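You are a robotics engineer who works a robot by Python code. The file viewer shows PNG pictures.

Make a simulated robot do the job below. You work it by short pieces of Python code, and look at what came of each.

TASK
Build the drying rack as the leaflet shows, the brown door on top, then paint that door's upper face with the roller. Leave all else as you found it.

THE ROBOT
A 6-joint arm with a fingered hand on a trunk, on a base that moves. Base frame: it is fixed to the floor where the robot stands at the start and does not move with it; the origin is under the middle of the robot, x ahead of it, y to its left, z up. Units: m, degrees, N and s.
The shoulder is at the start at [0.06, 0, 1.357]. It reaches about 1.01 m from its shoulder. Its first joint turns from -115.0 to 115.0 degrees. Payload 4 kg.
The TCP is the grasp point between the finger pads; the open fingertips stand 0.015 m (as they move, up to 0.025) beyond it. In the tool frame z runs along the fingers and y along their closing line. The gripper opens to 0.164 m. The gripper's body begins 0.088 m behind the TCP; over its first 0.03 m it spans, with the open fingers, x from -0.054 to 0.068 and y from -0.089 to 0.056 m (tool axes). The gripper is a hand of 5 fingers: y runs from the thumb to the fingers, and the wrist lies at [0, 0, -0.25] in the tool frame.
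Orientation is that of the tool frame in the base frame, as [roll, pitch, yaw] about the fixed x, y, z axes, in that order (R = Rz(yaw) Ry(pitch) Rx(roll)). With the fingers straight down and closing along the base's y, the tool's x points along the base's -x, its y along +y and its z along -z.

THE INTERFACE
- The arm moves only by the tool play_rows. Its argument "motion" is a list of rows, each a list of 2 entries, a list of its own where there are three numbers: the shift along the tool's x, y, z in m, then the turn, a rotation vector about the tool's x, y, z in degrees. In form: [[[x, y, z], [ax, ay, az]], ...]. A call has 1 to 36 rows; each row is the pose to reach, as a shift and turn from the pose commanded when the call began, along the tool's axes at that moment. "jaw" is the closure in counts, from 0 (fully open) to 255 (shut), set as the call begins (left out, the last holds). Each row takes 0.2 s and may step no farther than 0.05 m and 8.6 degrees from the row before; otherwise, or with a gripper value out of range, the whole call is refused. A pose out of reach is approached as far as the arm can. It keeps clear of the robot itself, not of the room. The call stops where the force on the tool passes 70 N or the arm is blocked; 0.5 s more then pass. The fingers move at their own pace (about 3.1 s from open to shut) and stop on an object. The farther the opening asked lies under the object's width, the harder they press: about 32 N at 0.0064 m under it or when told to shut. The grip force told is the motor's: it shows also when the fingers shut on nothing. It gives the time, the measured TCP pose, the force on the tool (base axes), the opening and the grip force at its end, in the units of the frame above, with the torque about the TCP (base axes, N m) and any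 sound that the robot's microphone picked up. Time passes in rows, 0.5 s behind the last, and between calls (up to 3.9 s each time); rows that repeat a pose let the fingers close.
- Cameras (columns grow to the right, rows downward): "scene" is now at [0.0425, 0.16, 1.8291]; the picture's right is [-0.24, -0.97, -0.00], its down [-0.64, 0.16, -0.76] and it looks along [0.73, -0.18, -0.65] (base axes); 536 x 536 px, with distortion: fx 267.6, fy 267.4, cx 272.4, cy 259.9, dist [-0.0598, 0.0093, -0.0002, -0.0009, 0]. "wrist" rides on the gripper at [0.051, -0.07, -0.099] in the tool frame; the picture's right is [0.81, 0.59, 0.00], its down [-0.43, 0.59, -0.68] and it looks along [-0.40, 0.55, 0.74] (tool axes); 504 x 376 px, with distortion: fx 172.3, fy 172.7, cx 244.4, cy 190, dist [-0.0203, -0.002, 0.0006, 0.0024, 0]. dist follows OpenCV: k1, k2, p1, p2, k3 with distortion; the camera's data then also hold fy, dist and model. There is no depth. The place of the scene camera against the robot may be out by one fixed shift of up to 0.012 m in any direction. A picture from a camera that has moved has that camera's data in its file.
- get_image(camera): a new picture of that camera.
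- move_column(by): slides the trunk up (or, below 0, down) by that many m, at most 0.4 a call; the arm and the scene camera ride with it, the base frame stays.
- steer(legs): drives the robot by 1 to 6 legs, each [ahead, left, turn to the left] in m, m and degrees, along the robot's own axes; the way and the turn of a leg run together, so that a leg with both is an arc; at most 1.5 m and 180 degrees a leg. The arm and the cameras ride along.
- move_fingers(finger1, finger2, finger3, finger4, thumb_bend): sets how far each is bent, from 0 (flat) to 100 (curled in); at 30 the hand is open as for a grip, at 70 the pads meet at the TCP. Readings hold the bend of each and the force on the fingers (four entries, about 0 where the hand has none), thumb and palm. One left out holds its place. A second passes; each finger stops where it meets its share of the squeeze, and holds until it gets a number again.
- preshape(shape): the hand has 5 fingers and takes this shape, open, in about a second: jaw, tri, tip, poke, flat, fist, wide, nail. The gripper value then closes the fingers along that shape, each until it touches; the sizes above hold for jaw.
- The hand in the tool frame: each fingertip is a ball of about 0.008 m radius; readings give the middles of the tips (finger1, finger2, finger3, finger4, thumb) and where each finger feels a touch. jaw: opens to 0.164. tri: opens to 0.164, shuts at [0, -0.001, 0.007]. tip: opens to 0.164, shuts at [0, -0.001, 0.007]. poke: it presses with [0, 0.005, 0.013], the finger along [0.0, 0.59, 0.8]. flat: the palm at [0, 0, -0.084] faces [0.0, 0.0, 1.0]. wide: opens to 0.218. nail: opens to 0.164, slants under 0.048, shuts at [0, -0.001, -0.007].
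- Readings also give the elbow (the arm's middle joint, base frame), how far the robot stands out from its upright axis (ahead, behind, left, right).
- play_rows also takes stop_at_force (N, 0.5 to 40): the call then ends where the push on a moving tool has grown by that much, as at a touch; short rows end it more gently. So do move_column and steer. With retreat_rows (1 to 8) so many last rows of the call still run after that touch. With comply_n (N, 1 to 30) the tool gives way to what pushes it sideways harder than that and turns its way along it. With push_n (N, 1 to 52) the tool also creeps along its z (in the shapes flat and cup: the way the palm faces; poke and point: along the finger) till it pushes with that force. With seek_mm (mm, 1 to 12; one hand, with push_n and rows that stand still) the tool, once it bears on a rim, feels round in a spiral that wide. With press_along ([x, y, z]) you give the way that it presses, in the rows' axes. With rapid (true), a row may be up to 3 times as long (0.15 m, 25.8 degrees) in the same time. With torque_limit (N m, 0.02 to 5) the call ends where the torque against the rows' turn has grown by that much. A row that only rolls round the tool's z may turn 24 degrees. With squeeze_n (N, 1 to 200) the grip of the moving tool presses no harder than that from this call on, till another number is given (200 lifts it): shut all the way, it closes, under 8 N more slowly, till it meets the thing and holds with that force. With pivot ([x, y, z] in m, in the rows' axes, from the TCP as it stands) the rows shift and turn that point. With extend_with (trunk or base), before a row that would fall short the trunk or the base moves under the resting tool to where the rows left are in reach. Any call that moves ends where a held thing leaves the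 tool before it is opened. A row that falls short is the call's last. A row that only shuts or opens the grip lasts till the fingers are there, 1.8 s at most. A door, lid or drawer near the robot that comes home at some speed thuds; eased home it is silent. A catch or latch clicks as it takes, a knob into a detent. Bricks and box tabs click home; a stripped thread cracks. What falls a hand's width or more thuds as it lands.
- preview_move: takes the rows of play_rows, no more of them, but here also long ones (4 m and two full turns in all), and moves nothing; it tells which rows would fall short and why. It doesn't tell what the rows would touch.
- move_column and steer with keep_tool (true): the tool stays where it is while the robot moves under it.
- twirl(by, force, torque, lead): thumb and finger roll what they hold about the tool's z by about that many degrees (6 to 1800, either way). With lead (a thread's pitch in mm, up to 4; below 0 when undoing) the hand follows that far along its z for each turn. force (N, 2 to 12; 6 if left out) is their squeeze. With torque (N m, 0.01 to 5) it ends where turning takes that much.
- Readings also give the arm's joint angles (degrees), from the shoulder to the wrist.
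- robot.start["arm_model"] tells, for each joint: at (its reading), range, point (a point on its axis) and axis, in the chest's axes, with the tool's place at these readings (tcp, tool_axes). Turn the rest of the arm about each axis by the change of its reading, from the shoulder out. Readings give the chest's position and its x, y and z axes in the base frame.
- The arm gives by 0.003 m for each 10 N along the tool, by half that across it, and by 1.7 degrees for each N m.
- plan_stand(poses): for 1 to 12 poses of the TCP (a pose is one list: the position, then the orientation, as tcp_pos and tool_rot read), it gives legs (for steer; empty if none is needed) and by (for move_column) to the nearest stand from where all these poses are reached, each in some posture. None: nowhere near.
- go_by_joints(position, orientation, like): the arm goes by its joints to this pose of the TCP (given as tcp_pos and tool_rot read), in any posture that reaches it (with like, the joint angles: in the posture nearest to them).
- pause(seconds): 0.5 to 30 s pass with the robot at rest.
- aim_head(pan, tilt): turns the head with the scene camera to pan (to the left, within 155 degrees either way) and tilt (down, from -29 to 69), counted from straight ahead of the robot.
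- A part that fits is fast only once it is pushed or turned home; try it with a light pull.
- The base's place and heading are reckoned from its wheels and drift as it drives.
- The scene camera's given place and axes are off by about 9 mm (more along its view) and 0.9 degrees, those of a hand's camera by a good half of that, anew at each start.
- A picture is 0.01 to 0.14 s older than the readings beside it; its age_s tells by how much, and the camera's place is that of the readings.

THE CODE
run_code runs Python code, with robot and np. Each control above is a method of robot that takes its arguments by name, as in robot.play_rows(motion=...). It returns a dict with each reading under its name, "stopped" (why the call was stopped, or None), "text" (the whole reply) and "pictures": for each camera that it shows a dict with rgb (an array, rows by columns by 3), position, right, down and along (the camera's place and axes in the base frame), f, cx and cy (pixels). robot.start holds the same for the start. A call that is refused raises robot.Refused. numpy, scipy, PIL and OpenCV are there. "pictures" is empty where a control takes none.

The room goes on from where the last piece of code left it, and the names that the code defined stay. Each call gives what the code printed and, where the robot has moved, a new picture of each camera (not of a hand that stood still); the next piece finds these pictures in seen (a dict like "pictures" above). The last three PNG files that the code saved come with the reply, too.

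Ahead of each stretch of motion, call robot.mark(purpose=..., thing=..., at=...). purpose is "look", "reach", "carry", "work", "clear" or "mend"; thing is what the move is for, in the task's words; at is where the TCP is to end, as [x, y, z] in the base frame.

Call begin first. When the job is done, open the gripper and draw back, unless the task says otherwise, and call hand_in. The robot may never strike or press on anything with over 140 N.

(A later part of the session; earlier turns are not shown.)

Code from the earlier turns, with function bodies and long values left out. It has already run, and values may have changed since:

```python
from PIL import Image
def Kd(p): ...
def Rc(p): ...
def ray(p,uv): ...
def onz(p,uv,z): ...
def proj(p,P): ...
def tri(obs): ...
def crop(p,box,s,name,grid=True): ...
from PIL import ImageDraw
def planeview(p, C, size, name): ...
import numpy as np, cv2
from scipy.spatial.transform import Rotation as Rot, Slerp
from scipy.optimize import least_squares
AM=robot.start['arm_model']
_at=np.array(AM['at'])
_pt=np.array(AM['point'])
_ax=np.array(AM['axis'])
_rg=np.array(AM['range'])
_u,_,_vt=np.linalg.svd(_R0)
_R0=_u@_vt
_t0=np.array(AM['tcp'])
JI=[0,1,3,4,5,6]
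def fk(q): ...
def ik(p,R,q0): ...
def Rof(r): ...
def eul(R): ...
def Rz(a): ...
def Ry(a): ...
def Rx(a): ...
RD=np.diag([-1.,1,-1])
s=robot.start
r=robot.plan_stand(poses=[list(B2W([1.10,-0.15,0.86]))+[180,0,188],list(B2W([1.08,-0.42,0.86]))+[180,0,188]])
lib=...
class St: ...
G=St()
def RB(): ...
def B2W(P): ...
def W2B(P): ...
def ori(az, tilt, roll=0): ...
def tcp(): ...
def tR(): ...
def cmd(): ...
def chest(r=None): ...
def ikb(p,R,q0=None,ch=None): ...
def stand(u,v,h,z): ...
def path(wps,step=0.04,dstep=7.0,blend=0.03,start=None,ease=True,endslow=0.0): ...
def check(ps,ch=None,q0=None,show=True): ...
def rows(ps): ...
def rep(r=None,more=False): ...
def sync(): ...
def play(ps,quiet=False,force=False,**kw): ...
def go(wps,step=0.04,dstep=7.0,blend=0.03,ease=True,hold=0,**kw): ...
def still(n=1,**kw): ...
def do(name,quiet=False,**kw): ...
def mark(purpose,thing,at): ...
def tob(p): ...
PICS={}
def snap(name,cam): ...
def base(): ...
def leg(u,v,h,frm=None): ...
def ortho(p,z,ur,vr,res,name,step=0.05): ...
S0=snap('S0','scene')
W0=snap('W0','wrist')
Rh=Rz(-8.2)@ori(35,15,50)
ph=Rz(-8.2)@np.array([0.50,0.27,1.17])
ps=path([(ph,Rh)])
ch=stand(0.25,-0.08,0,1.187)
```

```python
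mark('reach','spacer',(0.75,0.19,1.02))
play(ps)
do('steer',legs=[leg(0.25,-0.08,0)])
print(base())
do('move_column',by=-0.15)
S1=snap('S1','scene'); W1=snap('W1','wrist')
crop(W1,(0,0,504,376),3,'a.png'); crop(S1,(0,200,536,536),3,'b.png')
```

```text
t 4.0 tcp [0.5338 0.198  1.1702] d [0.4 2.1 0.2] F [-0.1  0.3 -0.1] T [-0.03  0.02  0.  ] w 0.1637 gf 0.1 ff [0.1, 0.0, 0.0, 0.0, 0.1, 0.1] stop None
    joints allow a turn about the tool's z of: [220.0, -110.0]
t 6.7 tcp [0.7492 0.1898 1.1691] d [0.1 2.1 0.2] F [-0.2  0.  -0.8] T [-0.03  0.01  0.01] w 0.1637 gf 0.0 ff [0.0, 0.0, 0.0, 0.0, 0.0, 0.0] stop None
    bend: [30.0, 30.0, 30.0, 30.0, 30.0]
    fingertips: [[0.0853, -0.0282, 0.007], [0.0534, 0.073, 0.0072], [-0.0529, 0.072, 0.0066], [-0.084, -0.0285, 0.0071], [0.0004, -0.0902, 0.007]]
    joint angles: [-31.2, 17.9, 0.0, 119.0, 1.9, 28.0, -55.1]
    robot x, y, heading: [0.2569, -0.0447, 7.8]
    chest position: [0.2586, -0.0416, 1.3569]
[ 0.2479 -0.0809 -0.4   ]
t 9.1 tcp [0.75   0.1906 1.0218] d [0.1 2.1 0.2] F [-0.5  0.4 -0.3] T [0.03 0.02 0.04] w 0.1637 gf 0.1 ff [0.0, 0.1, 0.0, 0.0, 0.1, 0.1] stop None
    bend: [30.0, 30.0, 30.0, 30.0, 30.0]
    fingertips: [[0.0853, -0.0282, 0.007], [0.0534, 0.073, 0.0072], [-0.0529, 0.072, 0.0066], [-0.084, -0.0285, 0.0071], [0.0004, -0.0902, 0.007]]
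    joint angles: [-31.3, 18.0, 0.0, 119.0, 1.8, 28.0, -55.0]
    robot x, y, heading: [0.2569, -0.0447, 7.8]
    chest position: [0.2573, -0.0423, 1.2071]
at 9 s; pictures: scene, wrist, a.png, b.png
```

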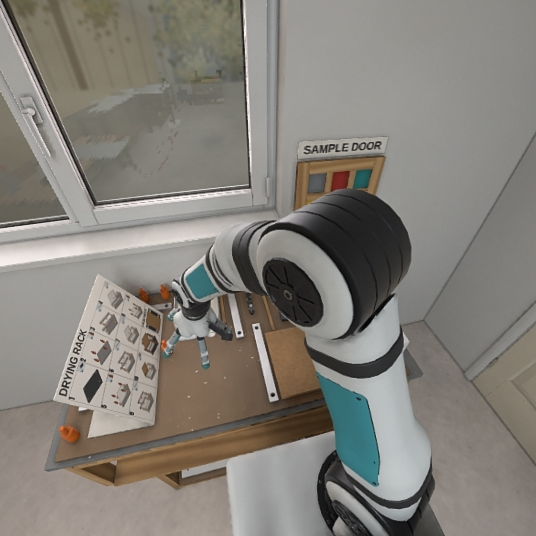

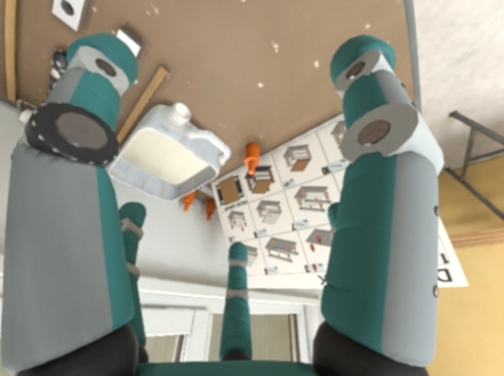

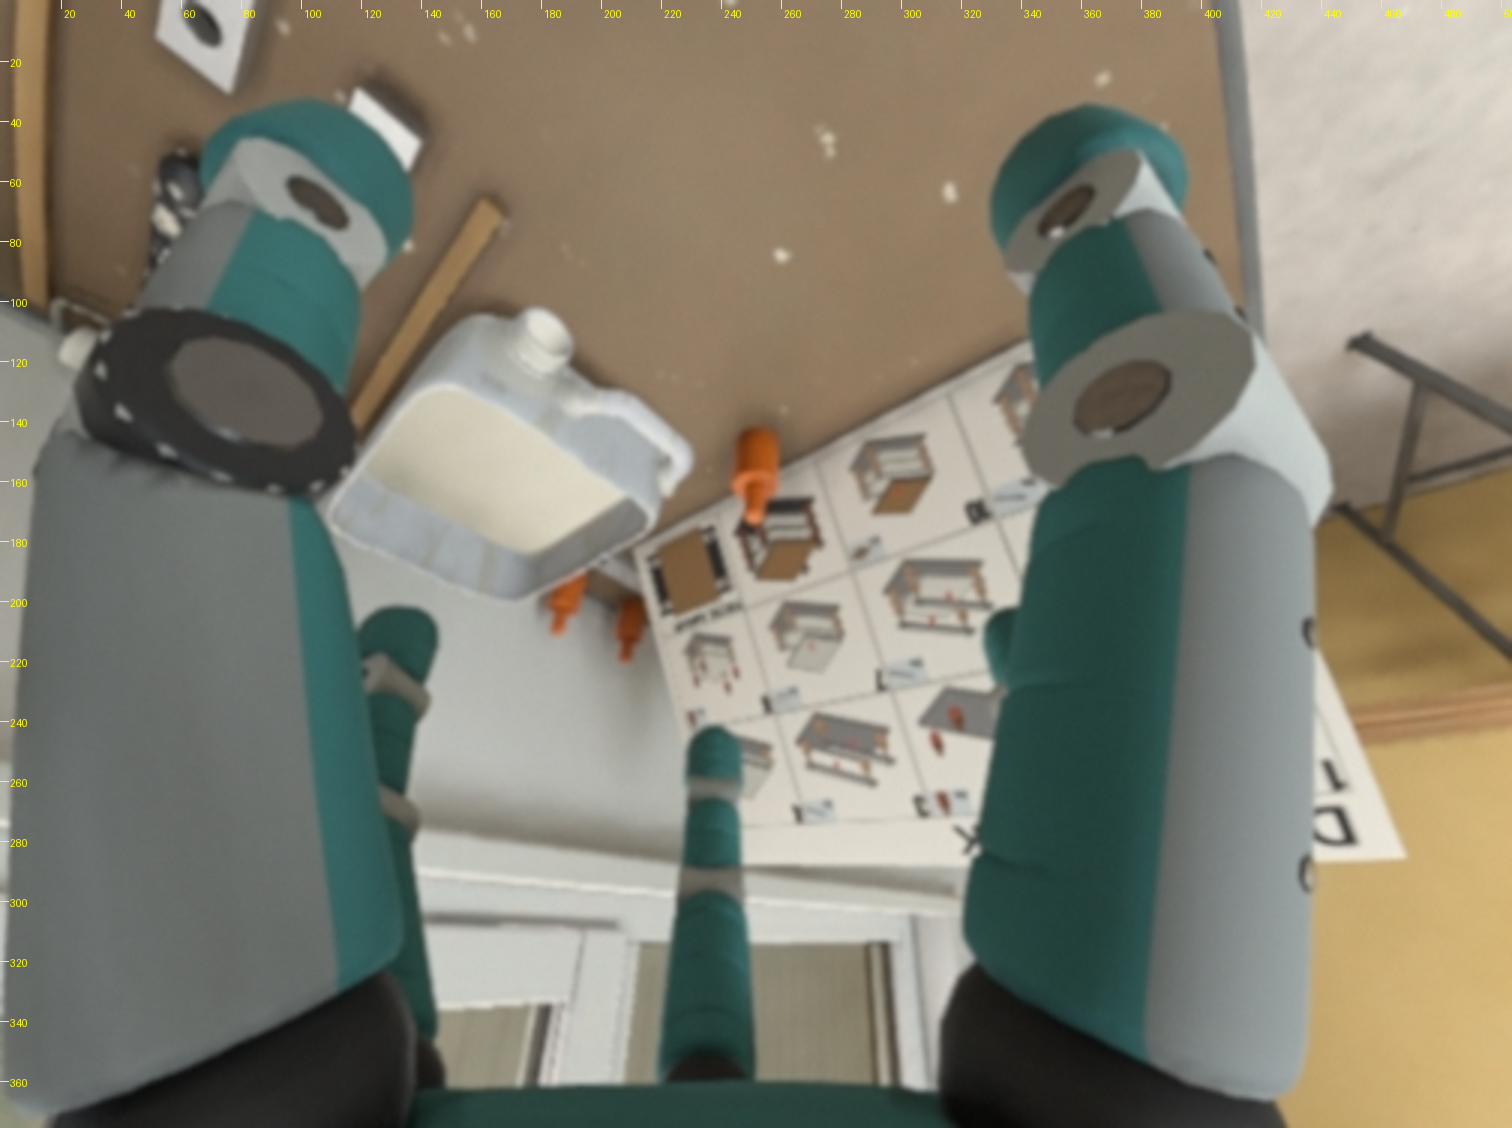

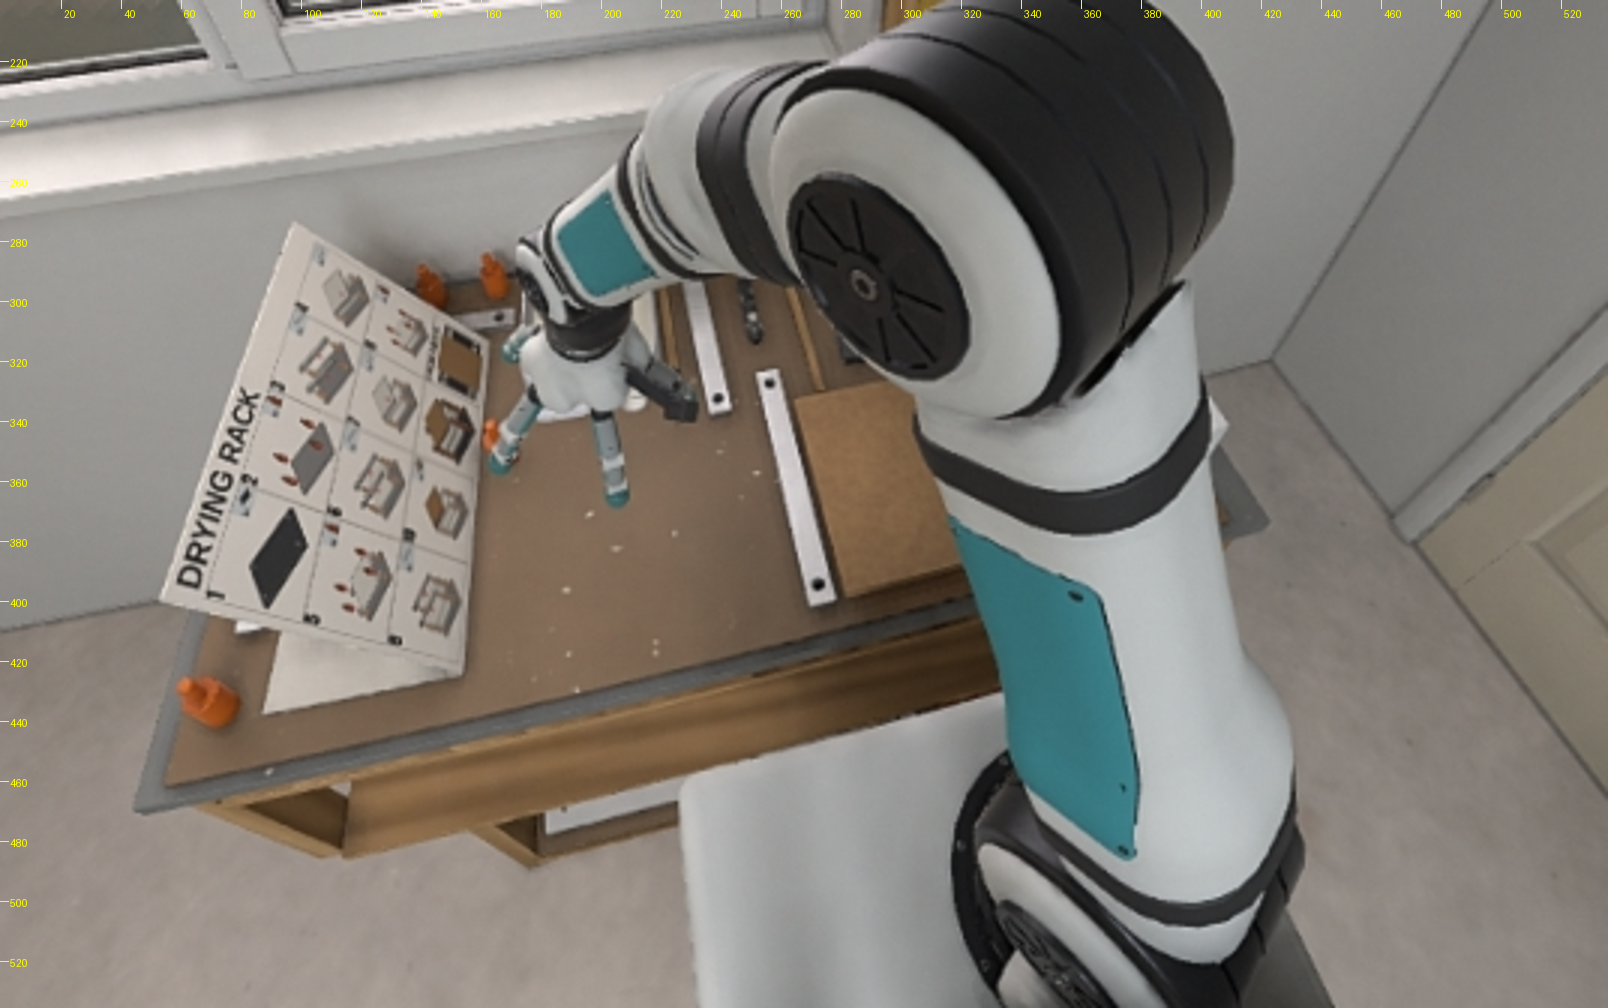

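```python
def over(p,items,box,s,name,rot=False):
    im=Image.fromarray(p['rgb']).crop(box); im=im.resize((im.width*s,im.height*s),Image.BICUBIC); d=ImageDraw.Draw(im)
    st=10 if s>=5 else 20
    for x in range((box[0]//st+1)*st,box[2],st):
        X=(x-box[0]+.5)*s; d.line([(X,0),(X,8)],fill=(255,255,0)); d.text((X+2,8),str(x),fill=(255,255,0))
    for y in range((box[1]//st+1)*st,box[3],st):
        Y=(y-box[1]+.5)*s; d.line([(0,Y),(8,Y)],fill=(255,255,0)); d.text((10,Y-4),str(y),fill=(255,255,0))
    for P,col in items:
        P=np.array(P,float).reshape(-1,3)
        if (((P-p['position'])@Rc(p))[:,2]<0.005).any(): continue
        uv=(proj(p,P)-box[:2]+.5)*s
        if len(uv)==1: x,y=uv[0]; d.line([x-5,y,x+5,y],fill=col); d.line([x,y-5,x,y+5],fill=col)
        else: d.line([tuple(a) for a in uv],fill=col)
    if name: im.save(name)
    return im
def circ(c,r,n=(0,0,1),k=32):
    n=np.array(n,float);n/=np.linalg.norm(n);a=np.cross(n,[1,0,0] if abs(n[0])<.9 else [0,1,0]);a/=np.linalg.norm(a);b=np.cross(n,a)
    t=np.linspace(0,2*np.pi,k+1); return np.array(c)+r*(np.outer(np.cos(t),a)+np.outer(np.sin(t),b))
def tipsB(p): return p['tcp']+p['tips']@p['tR'].T
def balls(p,r=0.008): return [(circ(c,r,c-p['position']),(255,0,0)) for c in tipsB(p)]
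over(W1,balls(W1),(0,0,504,376),3,'a.png')
over(S1,balls(S1),(140,270,260,430),7,'b.png')
planeview(S1,[(53,399),(97.5,273),(162.5,314),(154.5,423.5)],(1200,900),'c.png')
print(W1['tR'].T@(W1['position']-W1['tcp']), W1['tR'].T@Rc(W1)); print(W0['tR'].T@(W0['position']-W0['tcp']), W0['tR'].T@Rc(W0))
```

```text
[ 0.053  -0.0715 -0.0964] [[ 0.809  -0.4331 -0.3976]
 [ 0.5879  0.5957  0.5473]
 [-0.0002 -0.6765  0.7365]]
[ 0.0513 -0.069  -0.0971] [[ 0.8074 -0.4346 -0.3991]
 [ 0.59    0.5938  0.547 ]
 [-0.0007 -0.6772  0.7358]]
at 9 s; pictures: a.png, b.png, c.png
```

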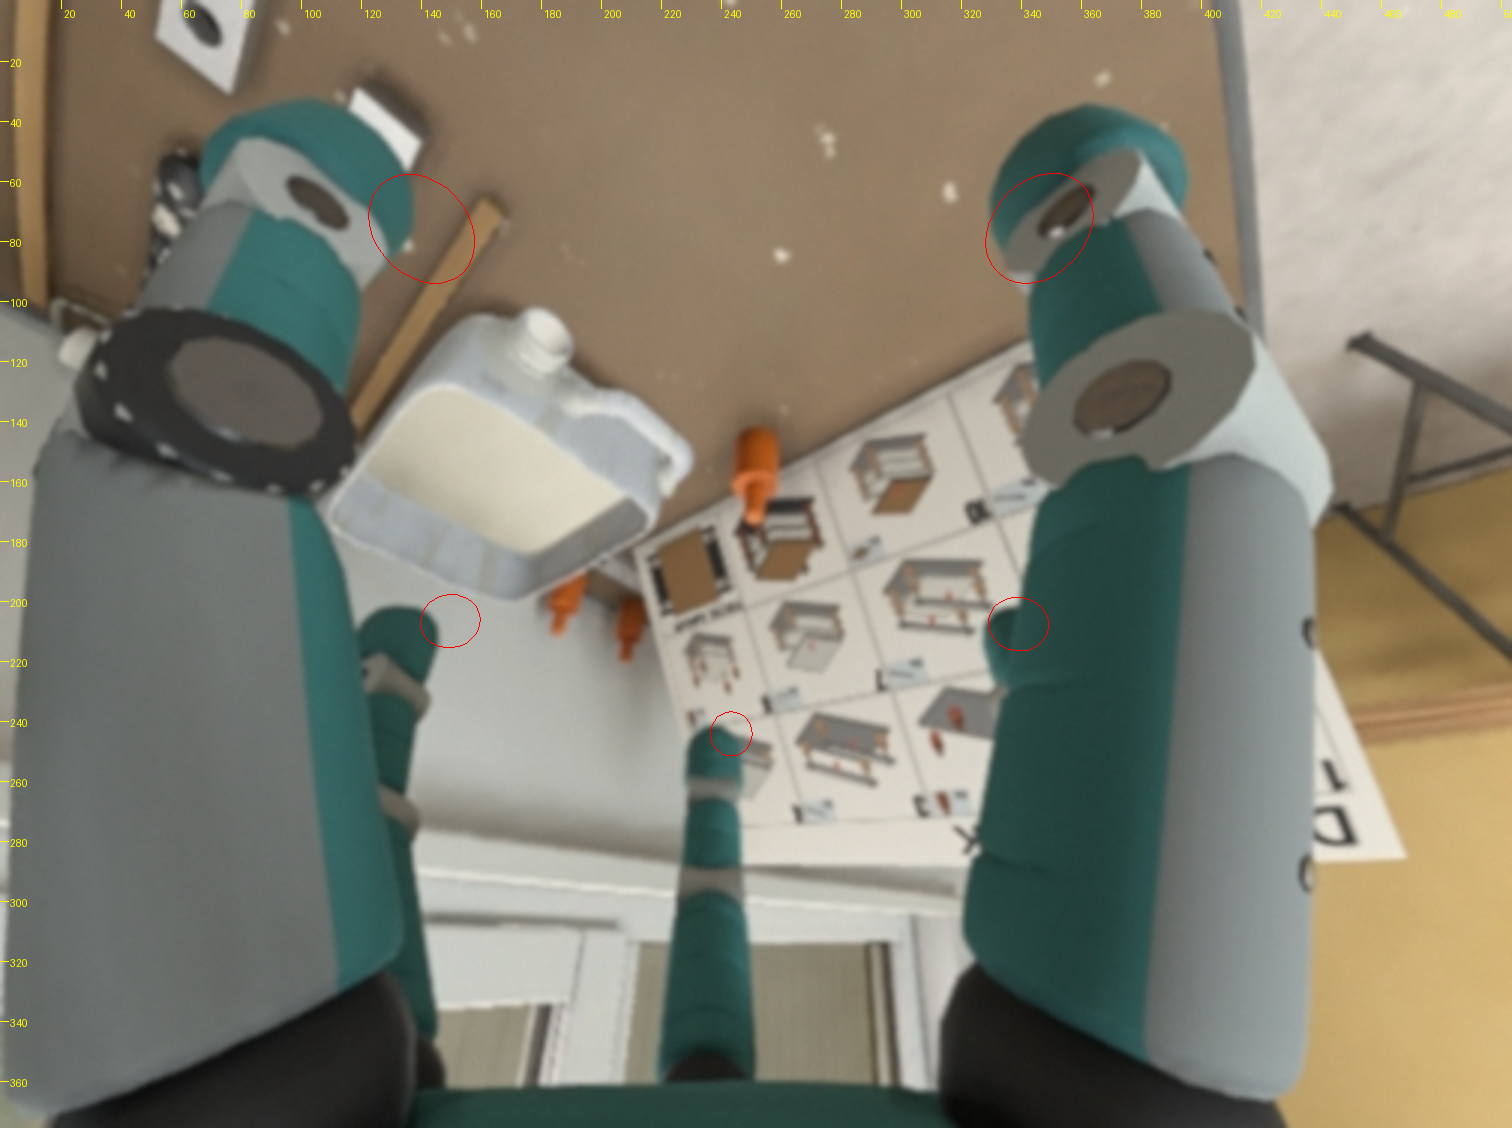

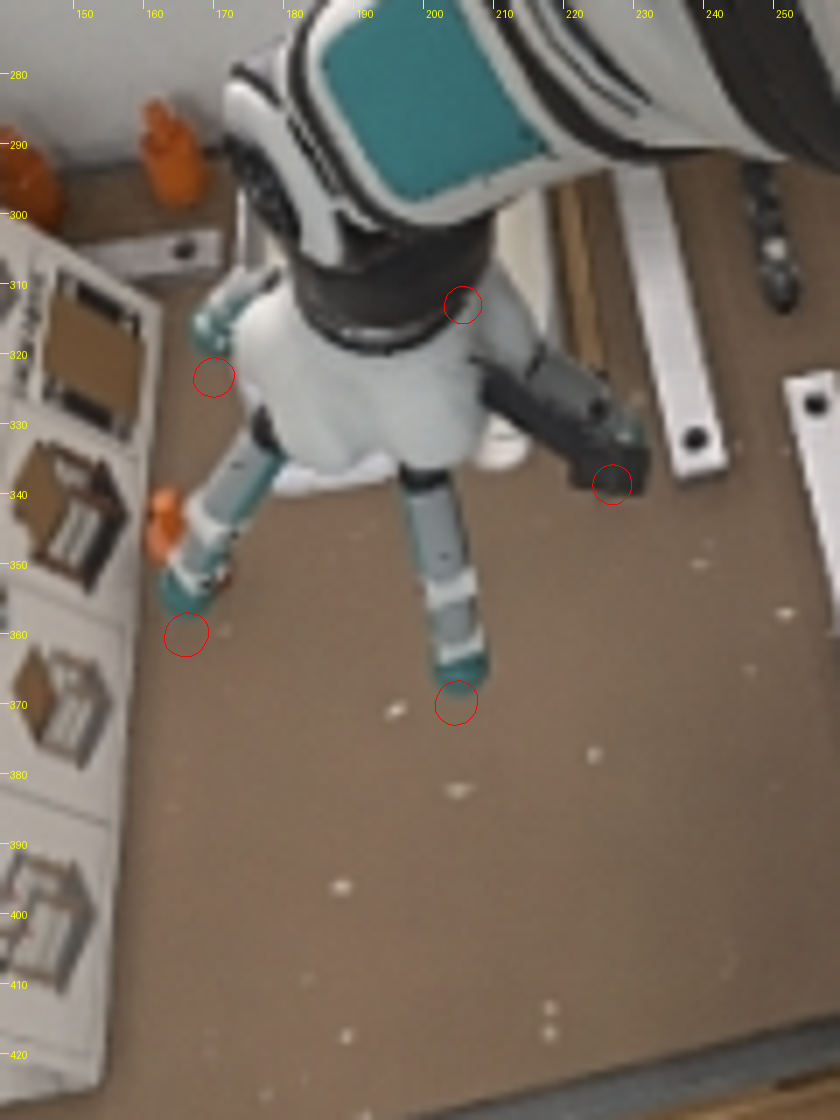

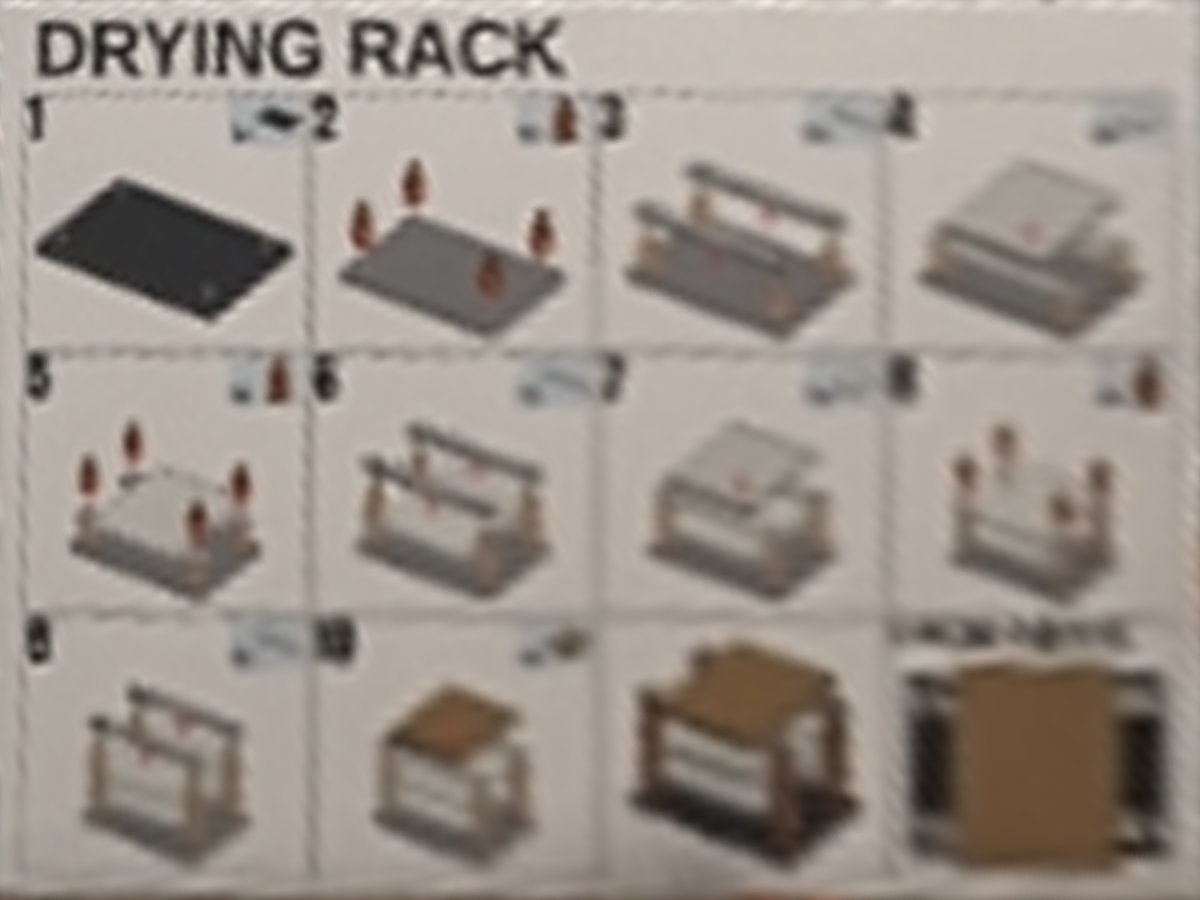

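```python
from scipy import ndimage as ndi
def specks(p,s1=0.9,s2=3.0,thr=7,z=0.8):
    g=p['rgb'].astype(float).mean(2); D=ndi.gaussian_filter(g,s1)-ndi.gaussian_filter(g,s2)
    mx=(D==ndi.maximum_filter(D,5))&(D>thr); out=[]
    for y,x in zip(*np.nonzero(mx)):
        k=8 if p['cam']=='wrist' else 5
        if min(x,y)<k or y>=g.shape[0]-k or x>=g.shape[1]-k: continue
        w=g[y-k:y+k+1,x-k:x+k+1]; ring=np.r_[w[0],w[-1],w[:,0],w[:,-1]]
        if ring.std()>6: continue
        m=np.clip(w-np.median(ring)-0.35*(w[k,k]-np.median(ring)),0,None); lab,_=ndi.label(m>0); m=m*(lab==lab[k,k])
        if m.sum()==0: continue
        cy,cx=ndi.center_of_mass(m); uv=(x-k+cx,y-k+cy); P=onz(p,uv,z)[0]
        if ray(p,uv)[0,2]<0 and 0.57<P[0]<1.18 and -0.52<P[1]<0.65: out.append((uv[0],uv[1],P[0],P[1],D[y,x]))
    return np.array(out)
for n in('S0','S1','W1','W0'):
    print(n); print(specks(PICS[n],thr=4).round(3))
print(tri([(W1,(251.5,172)),(S1,(163,340.5)),(S0,(165.7,323.7))]))
a=robot.get_image(camera='wrist'); print(a.keys(), a['pictures']['wrist']['position'], B2W(W1['position']))
```

```text
S0
[[277.    273.722   1.049  -0.274   5.247]
 [277.414 282.      0.989  -0.251   5.942]
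 [259.775 290.779   0.964  -0.142  27.236]
 [227.337 325.      0.82    0.07    5.359]
 [194.848 343.69    0.777   0.227  13.922]
 [217.926 345.361   0.732   0.135   9.9  ]
 [202.946 350.922   0.729   0.201  11.195]
 [191.484 362.      0.696   0.255  14.318]
 [194.659 376.598   0.629   0.254   5.865]]
S1
[[282.947 271.962   1.179  -0.195   4.065]
 [301.683 311.416   0.933  -0.205   4.14 ]
 [306.803 321.325   0.88   -0.209   4.408]
 [239.456 350.      0.82    0.071   9.576]
 [251.671 357.      0.782   0.033  21.685]
 [246.708 365.153   0.756   0.056   6.183]
 [196.22  371.      0.775   0.228  25.302]
 [224.27  377.323   0.73    0.137  14.714]
 [204.913 382.337   0.728   0.201  19.254]
 [188.388 396.18    0.694   0.256  24.945]
 [218.087 413.565   0.62    0.169  12.876]
 [116.8   415.      0.685   0.474   5.293]
 [218.056 417.135   0.609   0.17   17.078]
 [189.    417.61    0.628   0.256  14.765]
 [177.613 425.861   0.612   0.29    6.128]]
W1
[[156.05   10.355   0.804   0.064  20.937]
 [402.195  12.556   0.581   0.26    6.411]
 [367.18   25.808   0.615   0.248  28.224]
 [275.614  46.895   0.714   0.194  29.693]
 [275.555  46.885   0.714   0.194  20.245]
 [316.13   63.622   0.681   0.248  38.068]
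 [188.44   82.919   0.848   0.141   5.274]
 [259.967  84.639   0.761   0.22   42.23 ]
 [ 39.739  89.349   1.068  -0.041   6.019]
 [219.768 124.326   0.868   0.228   4.026]]
W0
[[262.23  270.68    0.721   0.121   4.629]
 [273.219 274.995   0.717   0.182   5.604]]
(array([0.8696, 0.3235, 0.8688]), [array([-3. ,  3.3]), array([0.2, 1.6]), array([0.1, 0.9])])
dict_keys(['stopped', 'text', 'taken', 'pictures']) [0.6494 0.2068 1.0926] [0.6494 0.2068 1.0926]
at 9 s; pictures: none, as the robot has not moved
```

```python
lib=r'''
CAL={'wrist':np.zeros(6),'scene':np.zeros(6)}; STC={}; OBS=[]; PTS={}; ZT=0.8; PN={}; G.stand=1
def cal(p,c=None,st=None,pn=None):
    # corrected camera, in the bench frame
    c=CAL[p['cam']] if c is None else c
    R=Rc(p); pos=p['position']+R@c[:3]; R=R@Rot.from_rotvec(c[3:]).as_matrix()
    if pn is not None: pos=pos+pn[:3]; R=Rot.from_rotvec(pn[3:]).as_matrix()@R
    q=dict(p)
    if st is not None:
        M=Rot.from_rotvec([0,0,st[2]]).as_matrix(); c0=np.array([0.85,0,0]); T=lambda x:M@(x-c0)+c0+[st[0],st[1],0]
        pos=T(pos); R=M@R; q['tcp']=T(p['tcp']); q['tR']=M@p['tR']
    q['position']=pos; q['right'],q['down'],q['along']=R.T
    return q
def C(n): 
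    p=PICS[n]; return cal(p,None,STC.get(p['stand']),PN.get(n))
def add(n,**k):
    for a,uv in k.items():
        OBS[:]=[o for o in OBS if not(o[0]==n and o[1]==a)]; OBS.append((n,a,np.array(uv,float)))
def ba(ref=1,extra=None,show=True,zt=None):
    global ZT
    cnt={}
    for n,a,uv in OBS: cnt[a]=cnt.get(a,0)+1
    ob=[o for o in OBS if cnt[o[1]]>1]; names=sorted({o[1] for o in ob}); pics=sorted({o[0] for o in ob}); sts=sorted({PICS[n]['stand'] for n in pics}-{ref})
    X0=[]
    for a in names:
        oo=[(C(n),uv) for n,b,uv in ob if b==a]
        X0.append(PTS[a] if a in PTS else (onz(*oo[0],ZT)[0] if a[0]=='t' else tri(oo)[0]))
    x0=np.r_[CAL['wrist'],CAL['scene'],ZT,np.ravel([STC.get(s,np.zeros(3)) for s in sts]),np.ravel([PN.get(n,np.zeros(6)) for n in pics]),np.ravel(X0)]
    i1=13+3*len(sts); i2=i1+6*len(pics)
    grp={n:([names.index(o[1]) for o in ob if o[0]==n],np.array([o[2] for o in ob if o[0]==n])) for n in pics}
    tb=[i for i,a in enumerate(names) if a[0]=='t']
    def f(x,full=False):
        X=x[i2:].reshape(-1,3); res=[]; det={}
        for k,n in enumerate(pics):
            p=PICS[n]; s=p['stand']; st=None if s==ref else x[13+3*sts.index(s):16+3*sts.index(s)]
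            q=cal(p,x[:6] if p['cam']=='wrist' else x[6:12],st,x[i1+6*k:i1+6*k+6]); e=proj(q,X[grp[n][0]])-grp[n][1]; det[n]=e; res.append(e.ravel()/0.4)
        if full: return det
        res+=[x[:3]/0.004,x[3:6]/0.008,x[6:9]/0.008,x[9:12]/0.012,(X[tb,2]-x[12])/0.0003,(x[13:i1].reshape(-1,3)/[0.02,0.02,0.02]).ravel(),(x[i1:i2].reshape(-1,6)/[.0007,.0007,.0007,.0015,.0015,.0015]).ravel()]
        if zt: res.append([(x[12]-zt)/0.0005])
        if extra: res.append(extra(x[:6],x[6:12]))
        return np.concatenate(res)
    s=least_squares(f,x0,loss='soft_l1',f_scale=2,x_scale=0.001,max_nfev=30); x=s.x
    CAL['wrist']=x[:6].copy();CAL['scene']=x[6:12].copy();ZT=x[12]; STC.pop(ref,None)
    for k,st in enumerate(sts): STC[st]=x[13+3*k:16+3*k].copy()
    for k,n in enumerate(pics): PN[n]=x[i1+6*k:i1+6*k+6].copy()
    for k,a in enumerate(names): PTS[a]=x[i2+3*k:i2+3*k+3].copy()
    if show:
        sd=np.sqrt(np.diag(np.linalg.inv(s.jac.T@s.jac)))
        print('wrist',(x[:3]*1e3).round(1),np.degrees(x[3:6]).round(2),'sd',(sd[:3]*1e3).round(1),'scene',(x[6:9]*1e3).round(1),np.degrees(x[9:12]).round(2),'ZT %.4f +- %.4f'%(ZT,sd[12]),{k:(v*[1e3,1e3,57.3]).round(1) for k,v in STC.items()})
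        for n,e in f(x,True).items():
            w=np.linalg.norm(e,axis=1); print(n,len(w),'rms %.2f'%np.sqrt((w**2).mean()),[(names[grp[n][0][i]],e[i].round(1)) for i in np.nonzero(w>1.2)[0]])
_snap=snap
def snap(name,cam):
    q=_snap(name,cam); q['stand']=G.stand; q['cmd']=cmd(); return q
'''
exec(lib); open('lib3.py','w').write(lib)
for n in('S0','W0'): PICS[n]['stand']=0
for n in('S1','W1'): PICS[n]['stand']=1
add('S0',t1=(194.85,343.69),t2=(202.95,350.92),t3=(191.48,362),t4=(194.66,376.6),t5=(217.93,345.36),t6=(227.34,325),lfT=(96.5,364.5),lbT=(106,275),Atop=(165.7,323.9),Jtop=(156.8,282.3),h1n=(256.3,351.6),h1f=(238.2,305.9),h2n=(224.9,311.4),dFL=(246,309),dNL=(263.3,351.8),dNR=(306.3,336.4),dFR=(284.5,297.7))
add('S1',t1=(196.22,371),t2=(204.91,382.34),t3=(188.39,396.18),t4=(189,417.6),t5=(224.27,377.32),t6=(239.46,350),lfT=(53,399),lbT=(97.5,273),Atop=(163,341),Jtop=(162,285),h1n=(272,394),h1f=(256,327),h2n=(238.8,332),dFL=(264.7,332),dNL=(281.5,398))
add('W1',t1=(259.97,84.64),t2=(275.6,46.9),t3=(316.13,63.62),t4=(367.18,25.81),t6=(156.05,10.36),lfT=(468,285),Atop=(251.3,171.5),Jtop=(185.5,209.5),h1f=(66.5,7))
add('W0',t5=(262.23,270.68),t2=(273.22,275),Atop=(266.5,309),dNR=(201,222),dFR=(152,257.5),dNL=(258,252),dFL=(205,278))
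ba()
for k,v in PTS.items(): print(k,v)
```

```text
wrist [-1.   0.8  2.9] [ 0.08  0.25 -0.41] sd [3.7 3.8 4.1] scene [ 6.6  3.6 -7.8] [-0.09 -0.05 -0.48] ZT 0.7933 +- 0.0052 {0: array([-4.5, -1. , -0.3])}
S0 17 rms 0.27 []
S1 15 rms 0.21 []
W0 7 rms 0.22 []
W1 9 rms 0.11 []
Atop [0.8603 0.3204 0.8654]
Jtop [1.1367 0.3383 0.8681]
dFL [ 0.8373 -0.0369  0.8354]
dFR [ 0.8307 -0.2332  0.8351]
dNL [ 0.5978 -0.0357  0.8273]
dNR [ 0.5964 -0.232   0.8311]
h1f [ 0.8786 -0.0108  0.8175]
h1n [ 0.6234 -0.0122  0.8068]
h2n [0.8775 0.0565 0.8093]
lbT [1.048  0.501  1.0568]
lfT [0.6202 0.5049 1.0575]
t1 [0.7648 0.2227 0.7933]
t2 [0.7175 0.1961 0.7933]
t3 [0.6833 0.2512 0.7933]
t4 [0.6167 0.2504 0.7933]
t5 [0.7201 0.131  0.7934]
t6 [0.8104 0.0644 0.7933]
at 9 s; pictures: none, as the robot has not moved
```

```python
Rg=ori(35,15,50)
pA=np.array([0.860,0.320,0.835])
pre=pA-Rg[:,2]*0.075
mark('reach','spacer',pre)
go([(pre,Rg)],step=0.03,jaw=140); rep(more=True)
S2=snap('S2','scene'); W2=snap('W2','wrist')
over(C('W2'),balls(C('W2'))+[(PTS['Atop'],(0,255,0))],(0,0,504,376),3,'a.png')
over(C('S2'),balls(C('S2')),(130,260,270,400),8,'b.png')
print(specks(W2,s1=1.5,s2=5,thr=4).round(3))
```

```text
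t 11.9 tcp [0.8419 0.3075 0.9076] d [-2.2 -1.4  0.2] F [0.3 1.1 0.3] T [-0.02  0.    0.  ] w 0.0729 gf 0.0 ff [0.0, 0.1, 0.0, 0.0, 0.0, 0.0] stop None
    joints allow a turn about the tool's z of: [220.0, -120.0]
t 11.9 tcp [0.8419 0.3075 0.9076] d [-2.2 -1.4  0.2] F [0.3 1.1 0.3] T [-0.02  0.    0.  ] w 0.0729 gf 0.0 ff [0.0, 0.1, 0.0, 0.0, 0.0, 0.0] stop None
    bend: [52.0, 52.0, 52.0, 52.0, 52.0]
    fingertips: [[0.0418, -0.0134, 0.0071], [0.0251, 0.0367, 0.0068], [-0.0254, 0.0358, 0.0066], [-0.0424, -0.0136, 0.0074], [-0.0001, -0.0452, 0.0076]]
    joint angles: [-36.4, 47.6, 0.0, 88.9, -1.0, 28.3, -47.6]
    joints allow a turn about the tool's z of: [220.0, -120.0]
    robot x, y, heading: [0.2569, -0.0447, 7.8]
    chest position: [0.2575, -0.0416, 1.2071]
[[367.126  44.856   0.735   0.328   9.849]
 [177.883  61.448   0.867   0.232  10.967]
 [336.457  61.438   0.758   0.325   4.948]
 [188.491  65.528   0.862   0.24    8.385]
 [292.218  65.329   0.789   0.303   5.699]
 [207.311  69.695   0.851   0.254   5.805]
 [219.675 138.575   0.905   0.317   4.653]
 [ 73.646 144.219   1.089   0.18   39.51 ]]
at 12 s; pictures: scene, wrist, a.png, b.png
```

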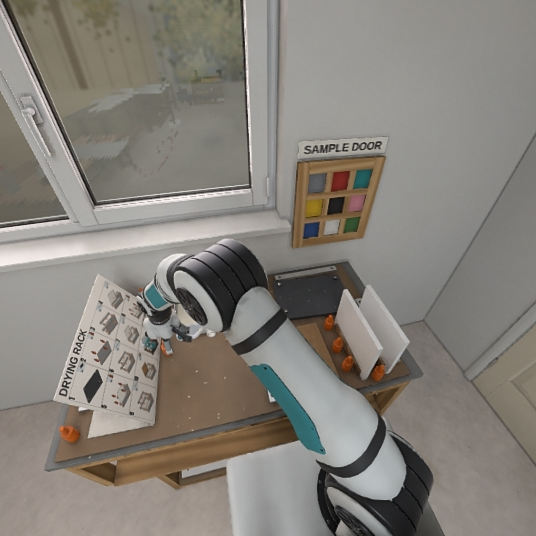

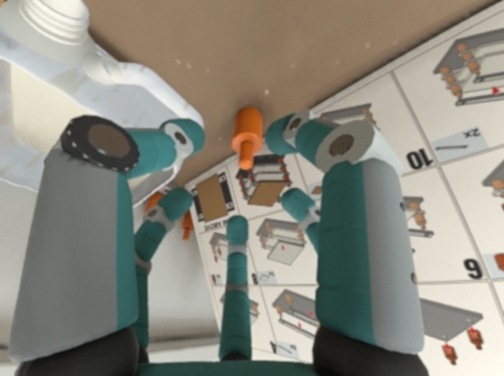

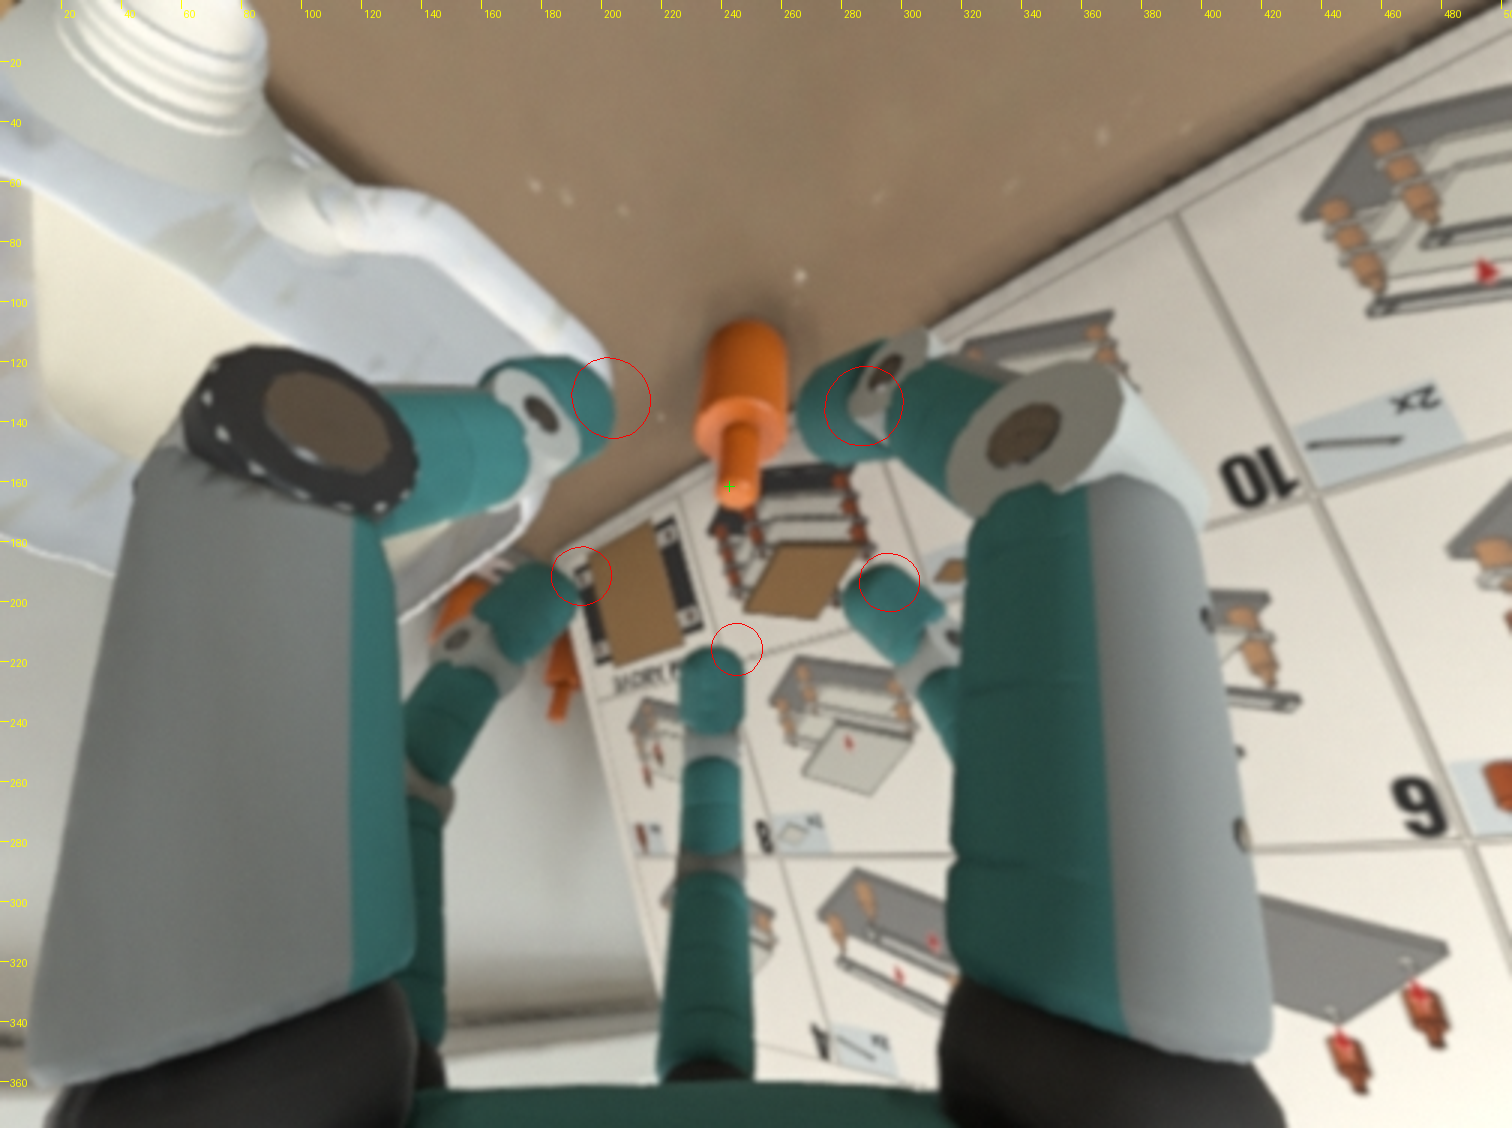

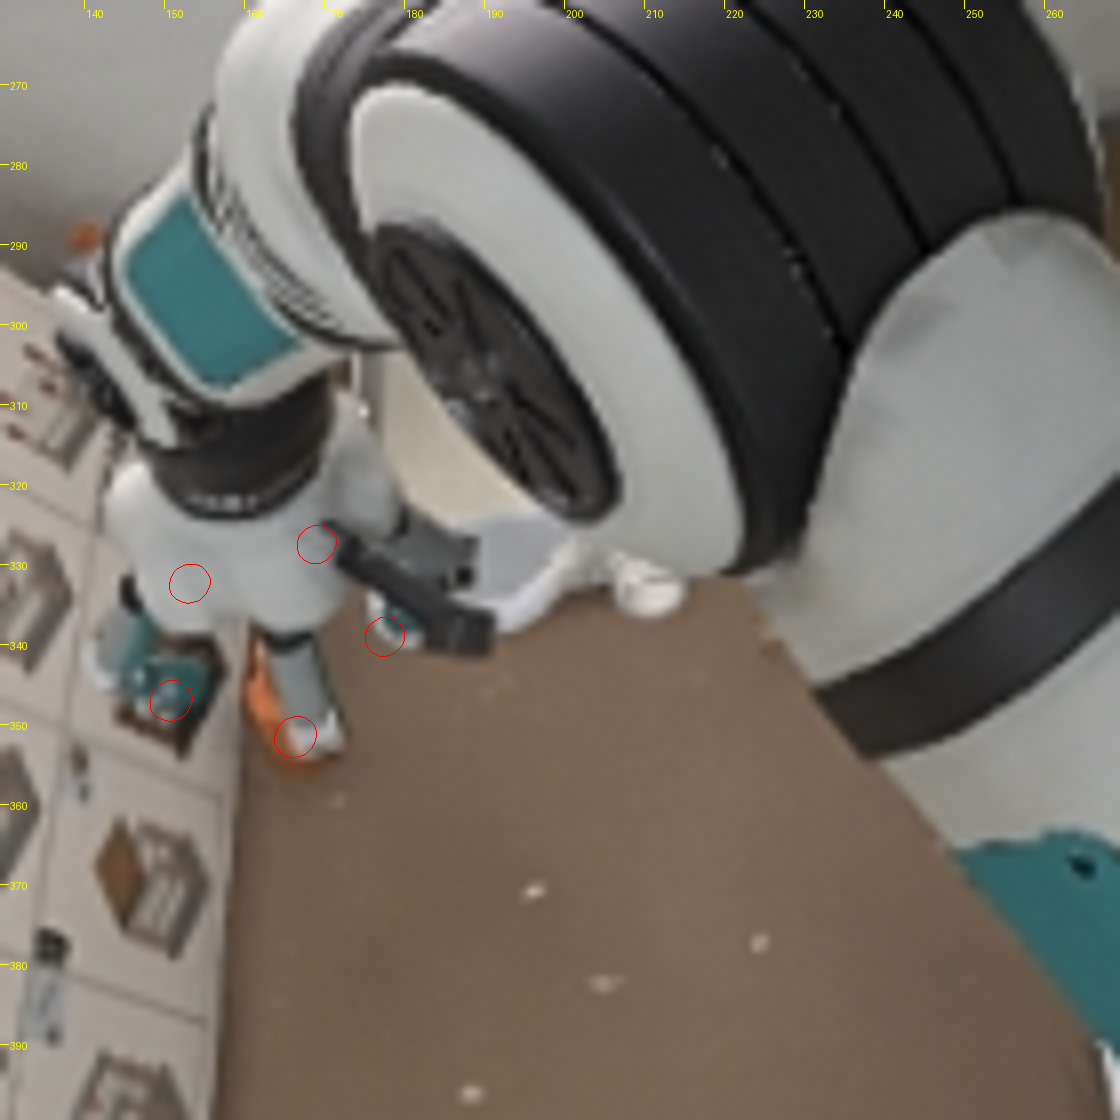

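```python
print(specks(W1,s1=0.9,s2=3,thr=1.8).round(3))
crop(W2,(220,90,280,180),10,'a.png')
crop(S2,(260,250,430,400),8,'b.png')
crop(W1,(170,60,330,190),8,'c.png')
```

```text
[[156.05   10.355   0.804   0.064  20.937]
 [402.195  12.556   0.581   0.26    6.411]
 [367.18   25.808   0.615   0.248  28.224]
 [401.262  27.439   0.584   0.276   2.699]
 [406.     38.5     0.58    0.293   2.557]
 [184.787  44.893   0.808   0.109   2.182]
 [275.614  46.895   0.714   0.194  29.693]
 [405.487  47.741   0.582   0.305   2.088]
 [275.555  46.885   0.714   0.194  20.245]
 [406.914  60.287   0.582   0.323   3.012]
 [406.506  63.657   0.583   0.328   2.857]
 [316.13   63.622   0.681   0.248  38.068]
 [406.378  70.226   0.584   0.338   2.919]
 [188.44   82.919   0.848   0.141   5.274]
 [259.967  84.639   0.761   0.22   42.23 ]
 [193.984  87.295   0.847   0.152   2.553]
 [ 39.739  89.349   1.068  -0.041   6.019]
 [100.986  92.976   0.985   0.044   1.844]
 [219.768 124.326   0.868   0.228   4.026]
 [224.514 125.531   0.863   0.236   3.377]
 [272.634 126.142   0.789   0.298   1.888]
 [233.104 127.416   0.852   0.25    2.843]
 [320.008 159.658   0.755   0.445   3.997]
 [139.982 165.639   1.141   0.173   3.303]]
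at 12 s; pictures: a.png, b.png, c.png
```

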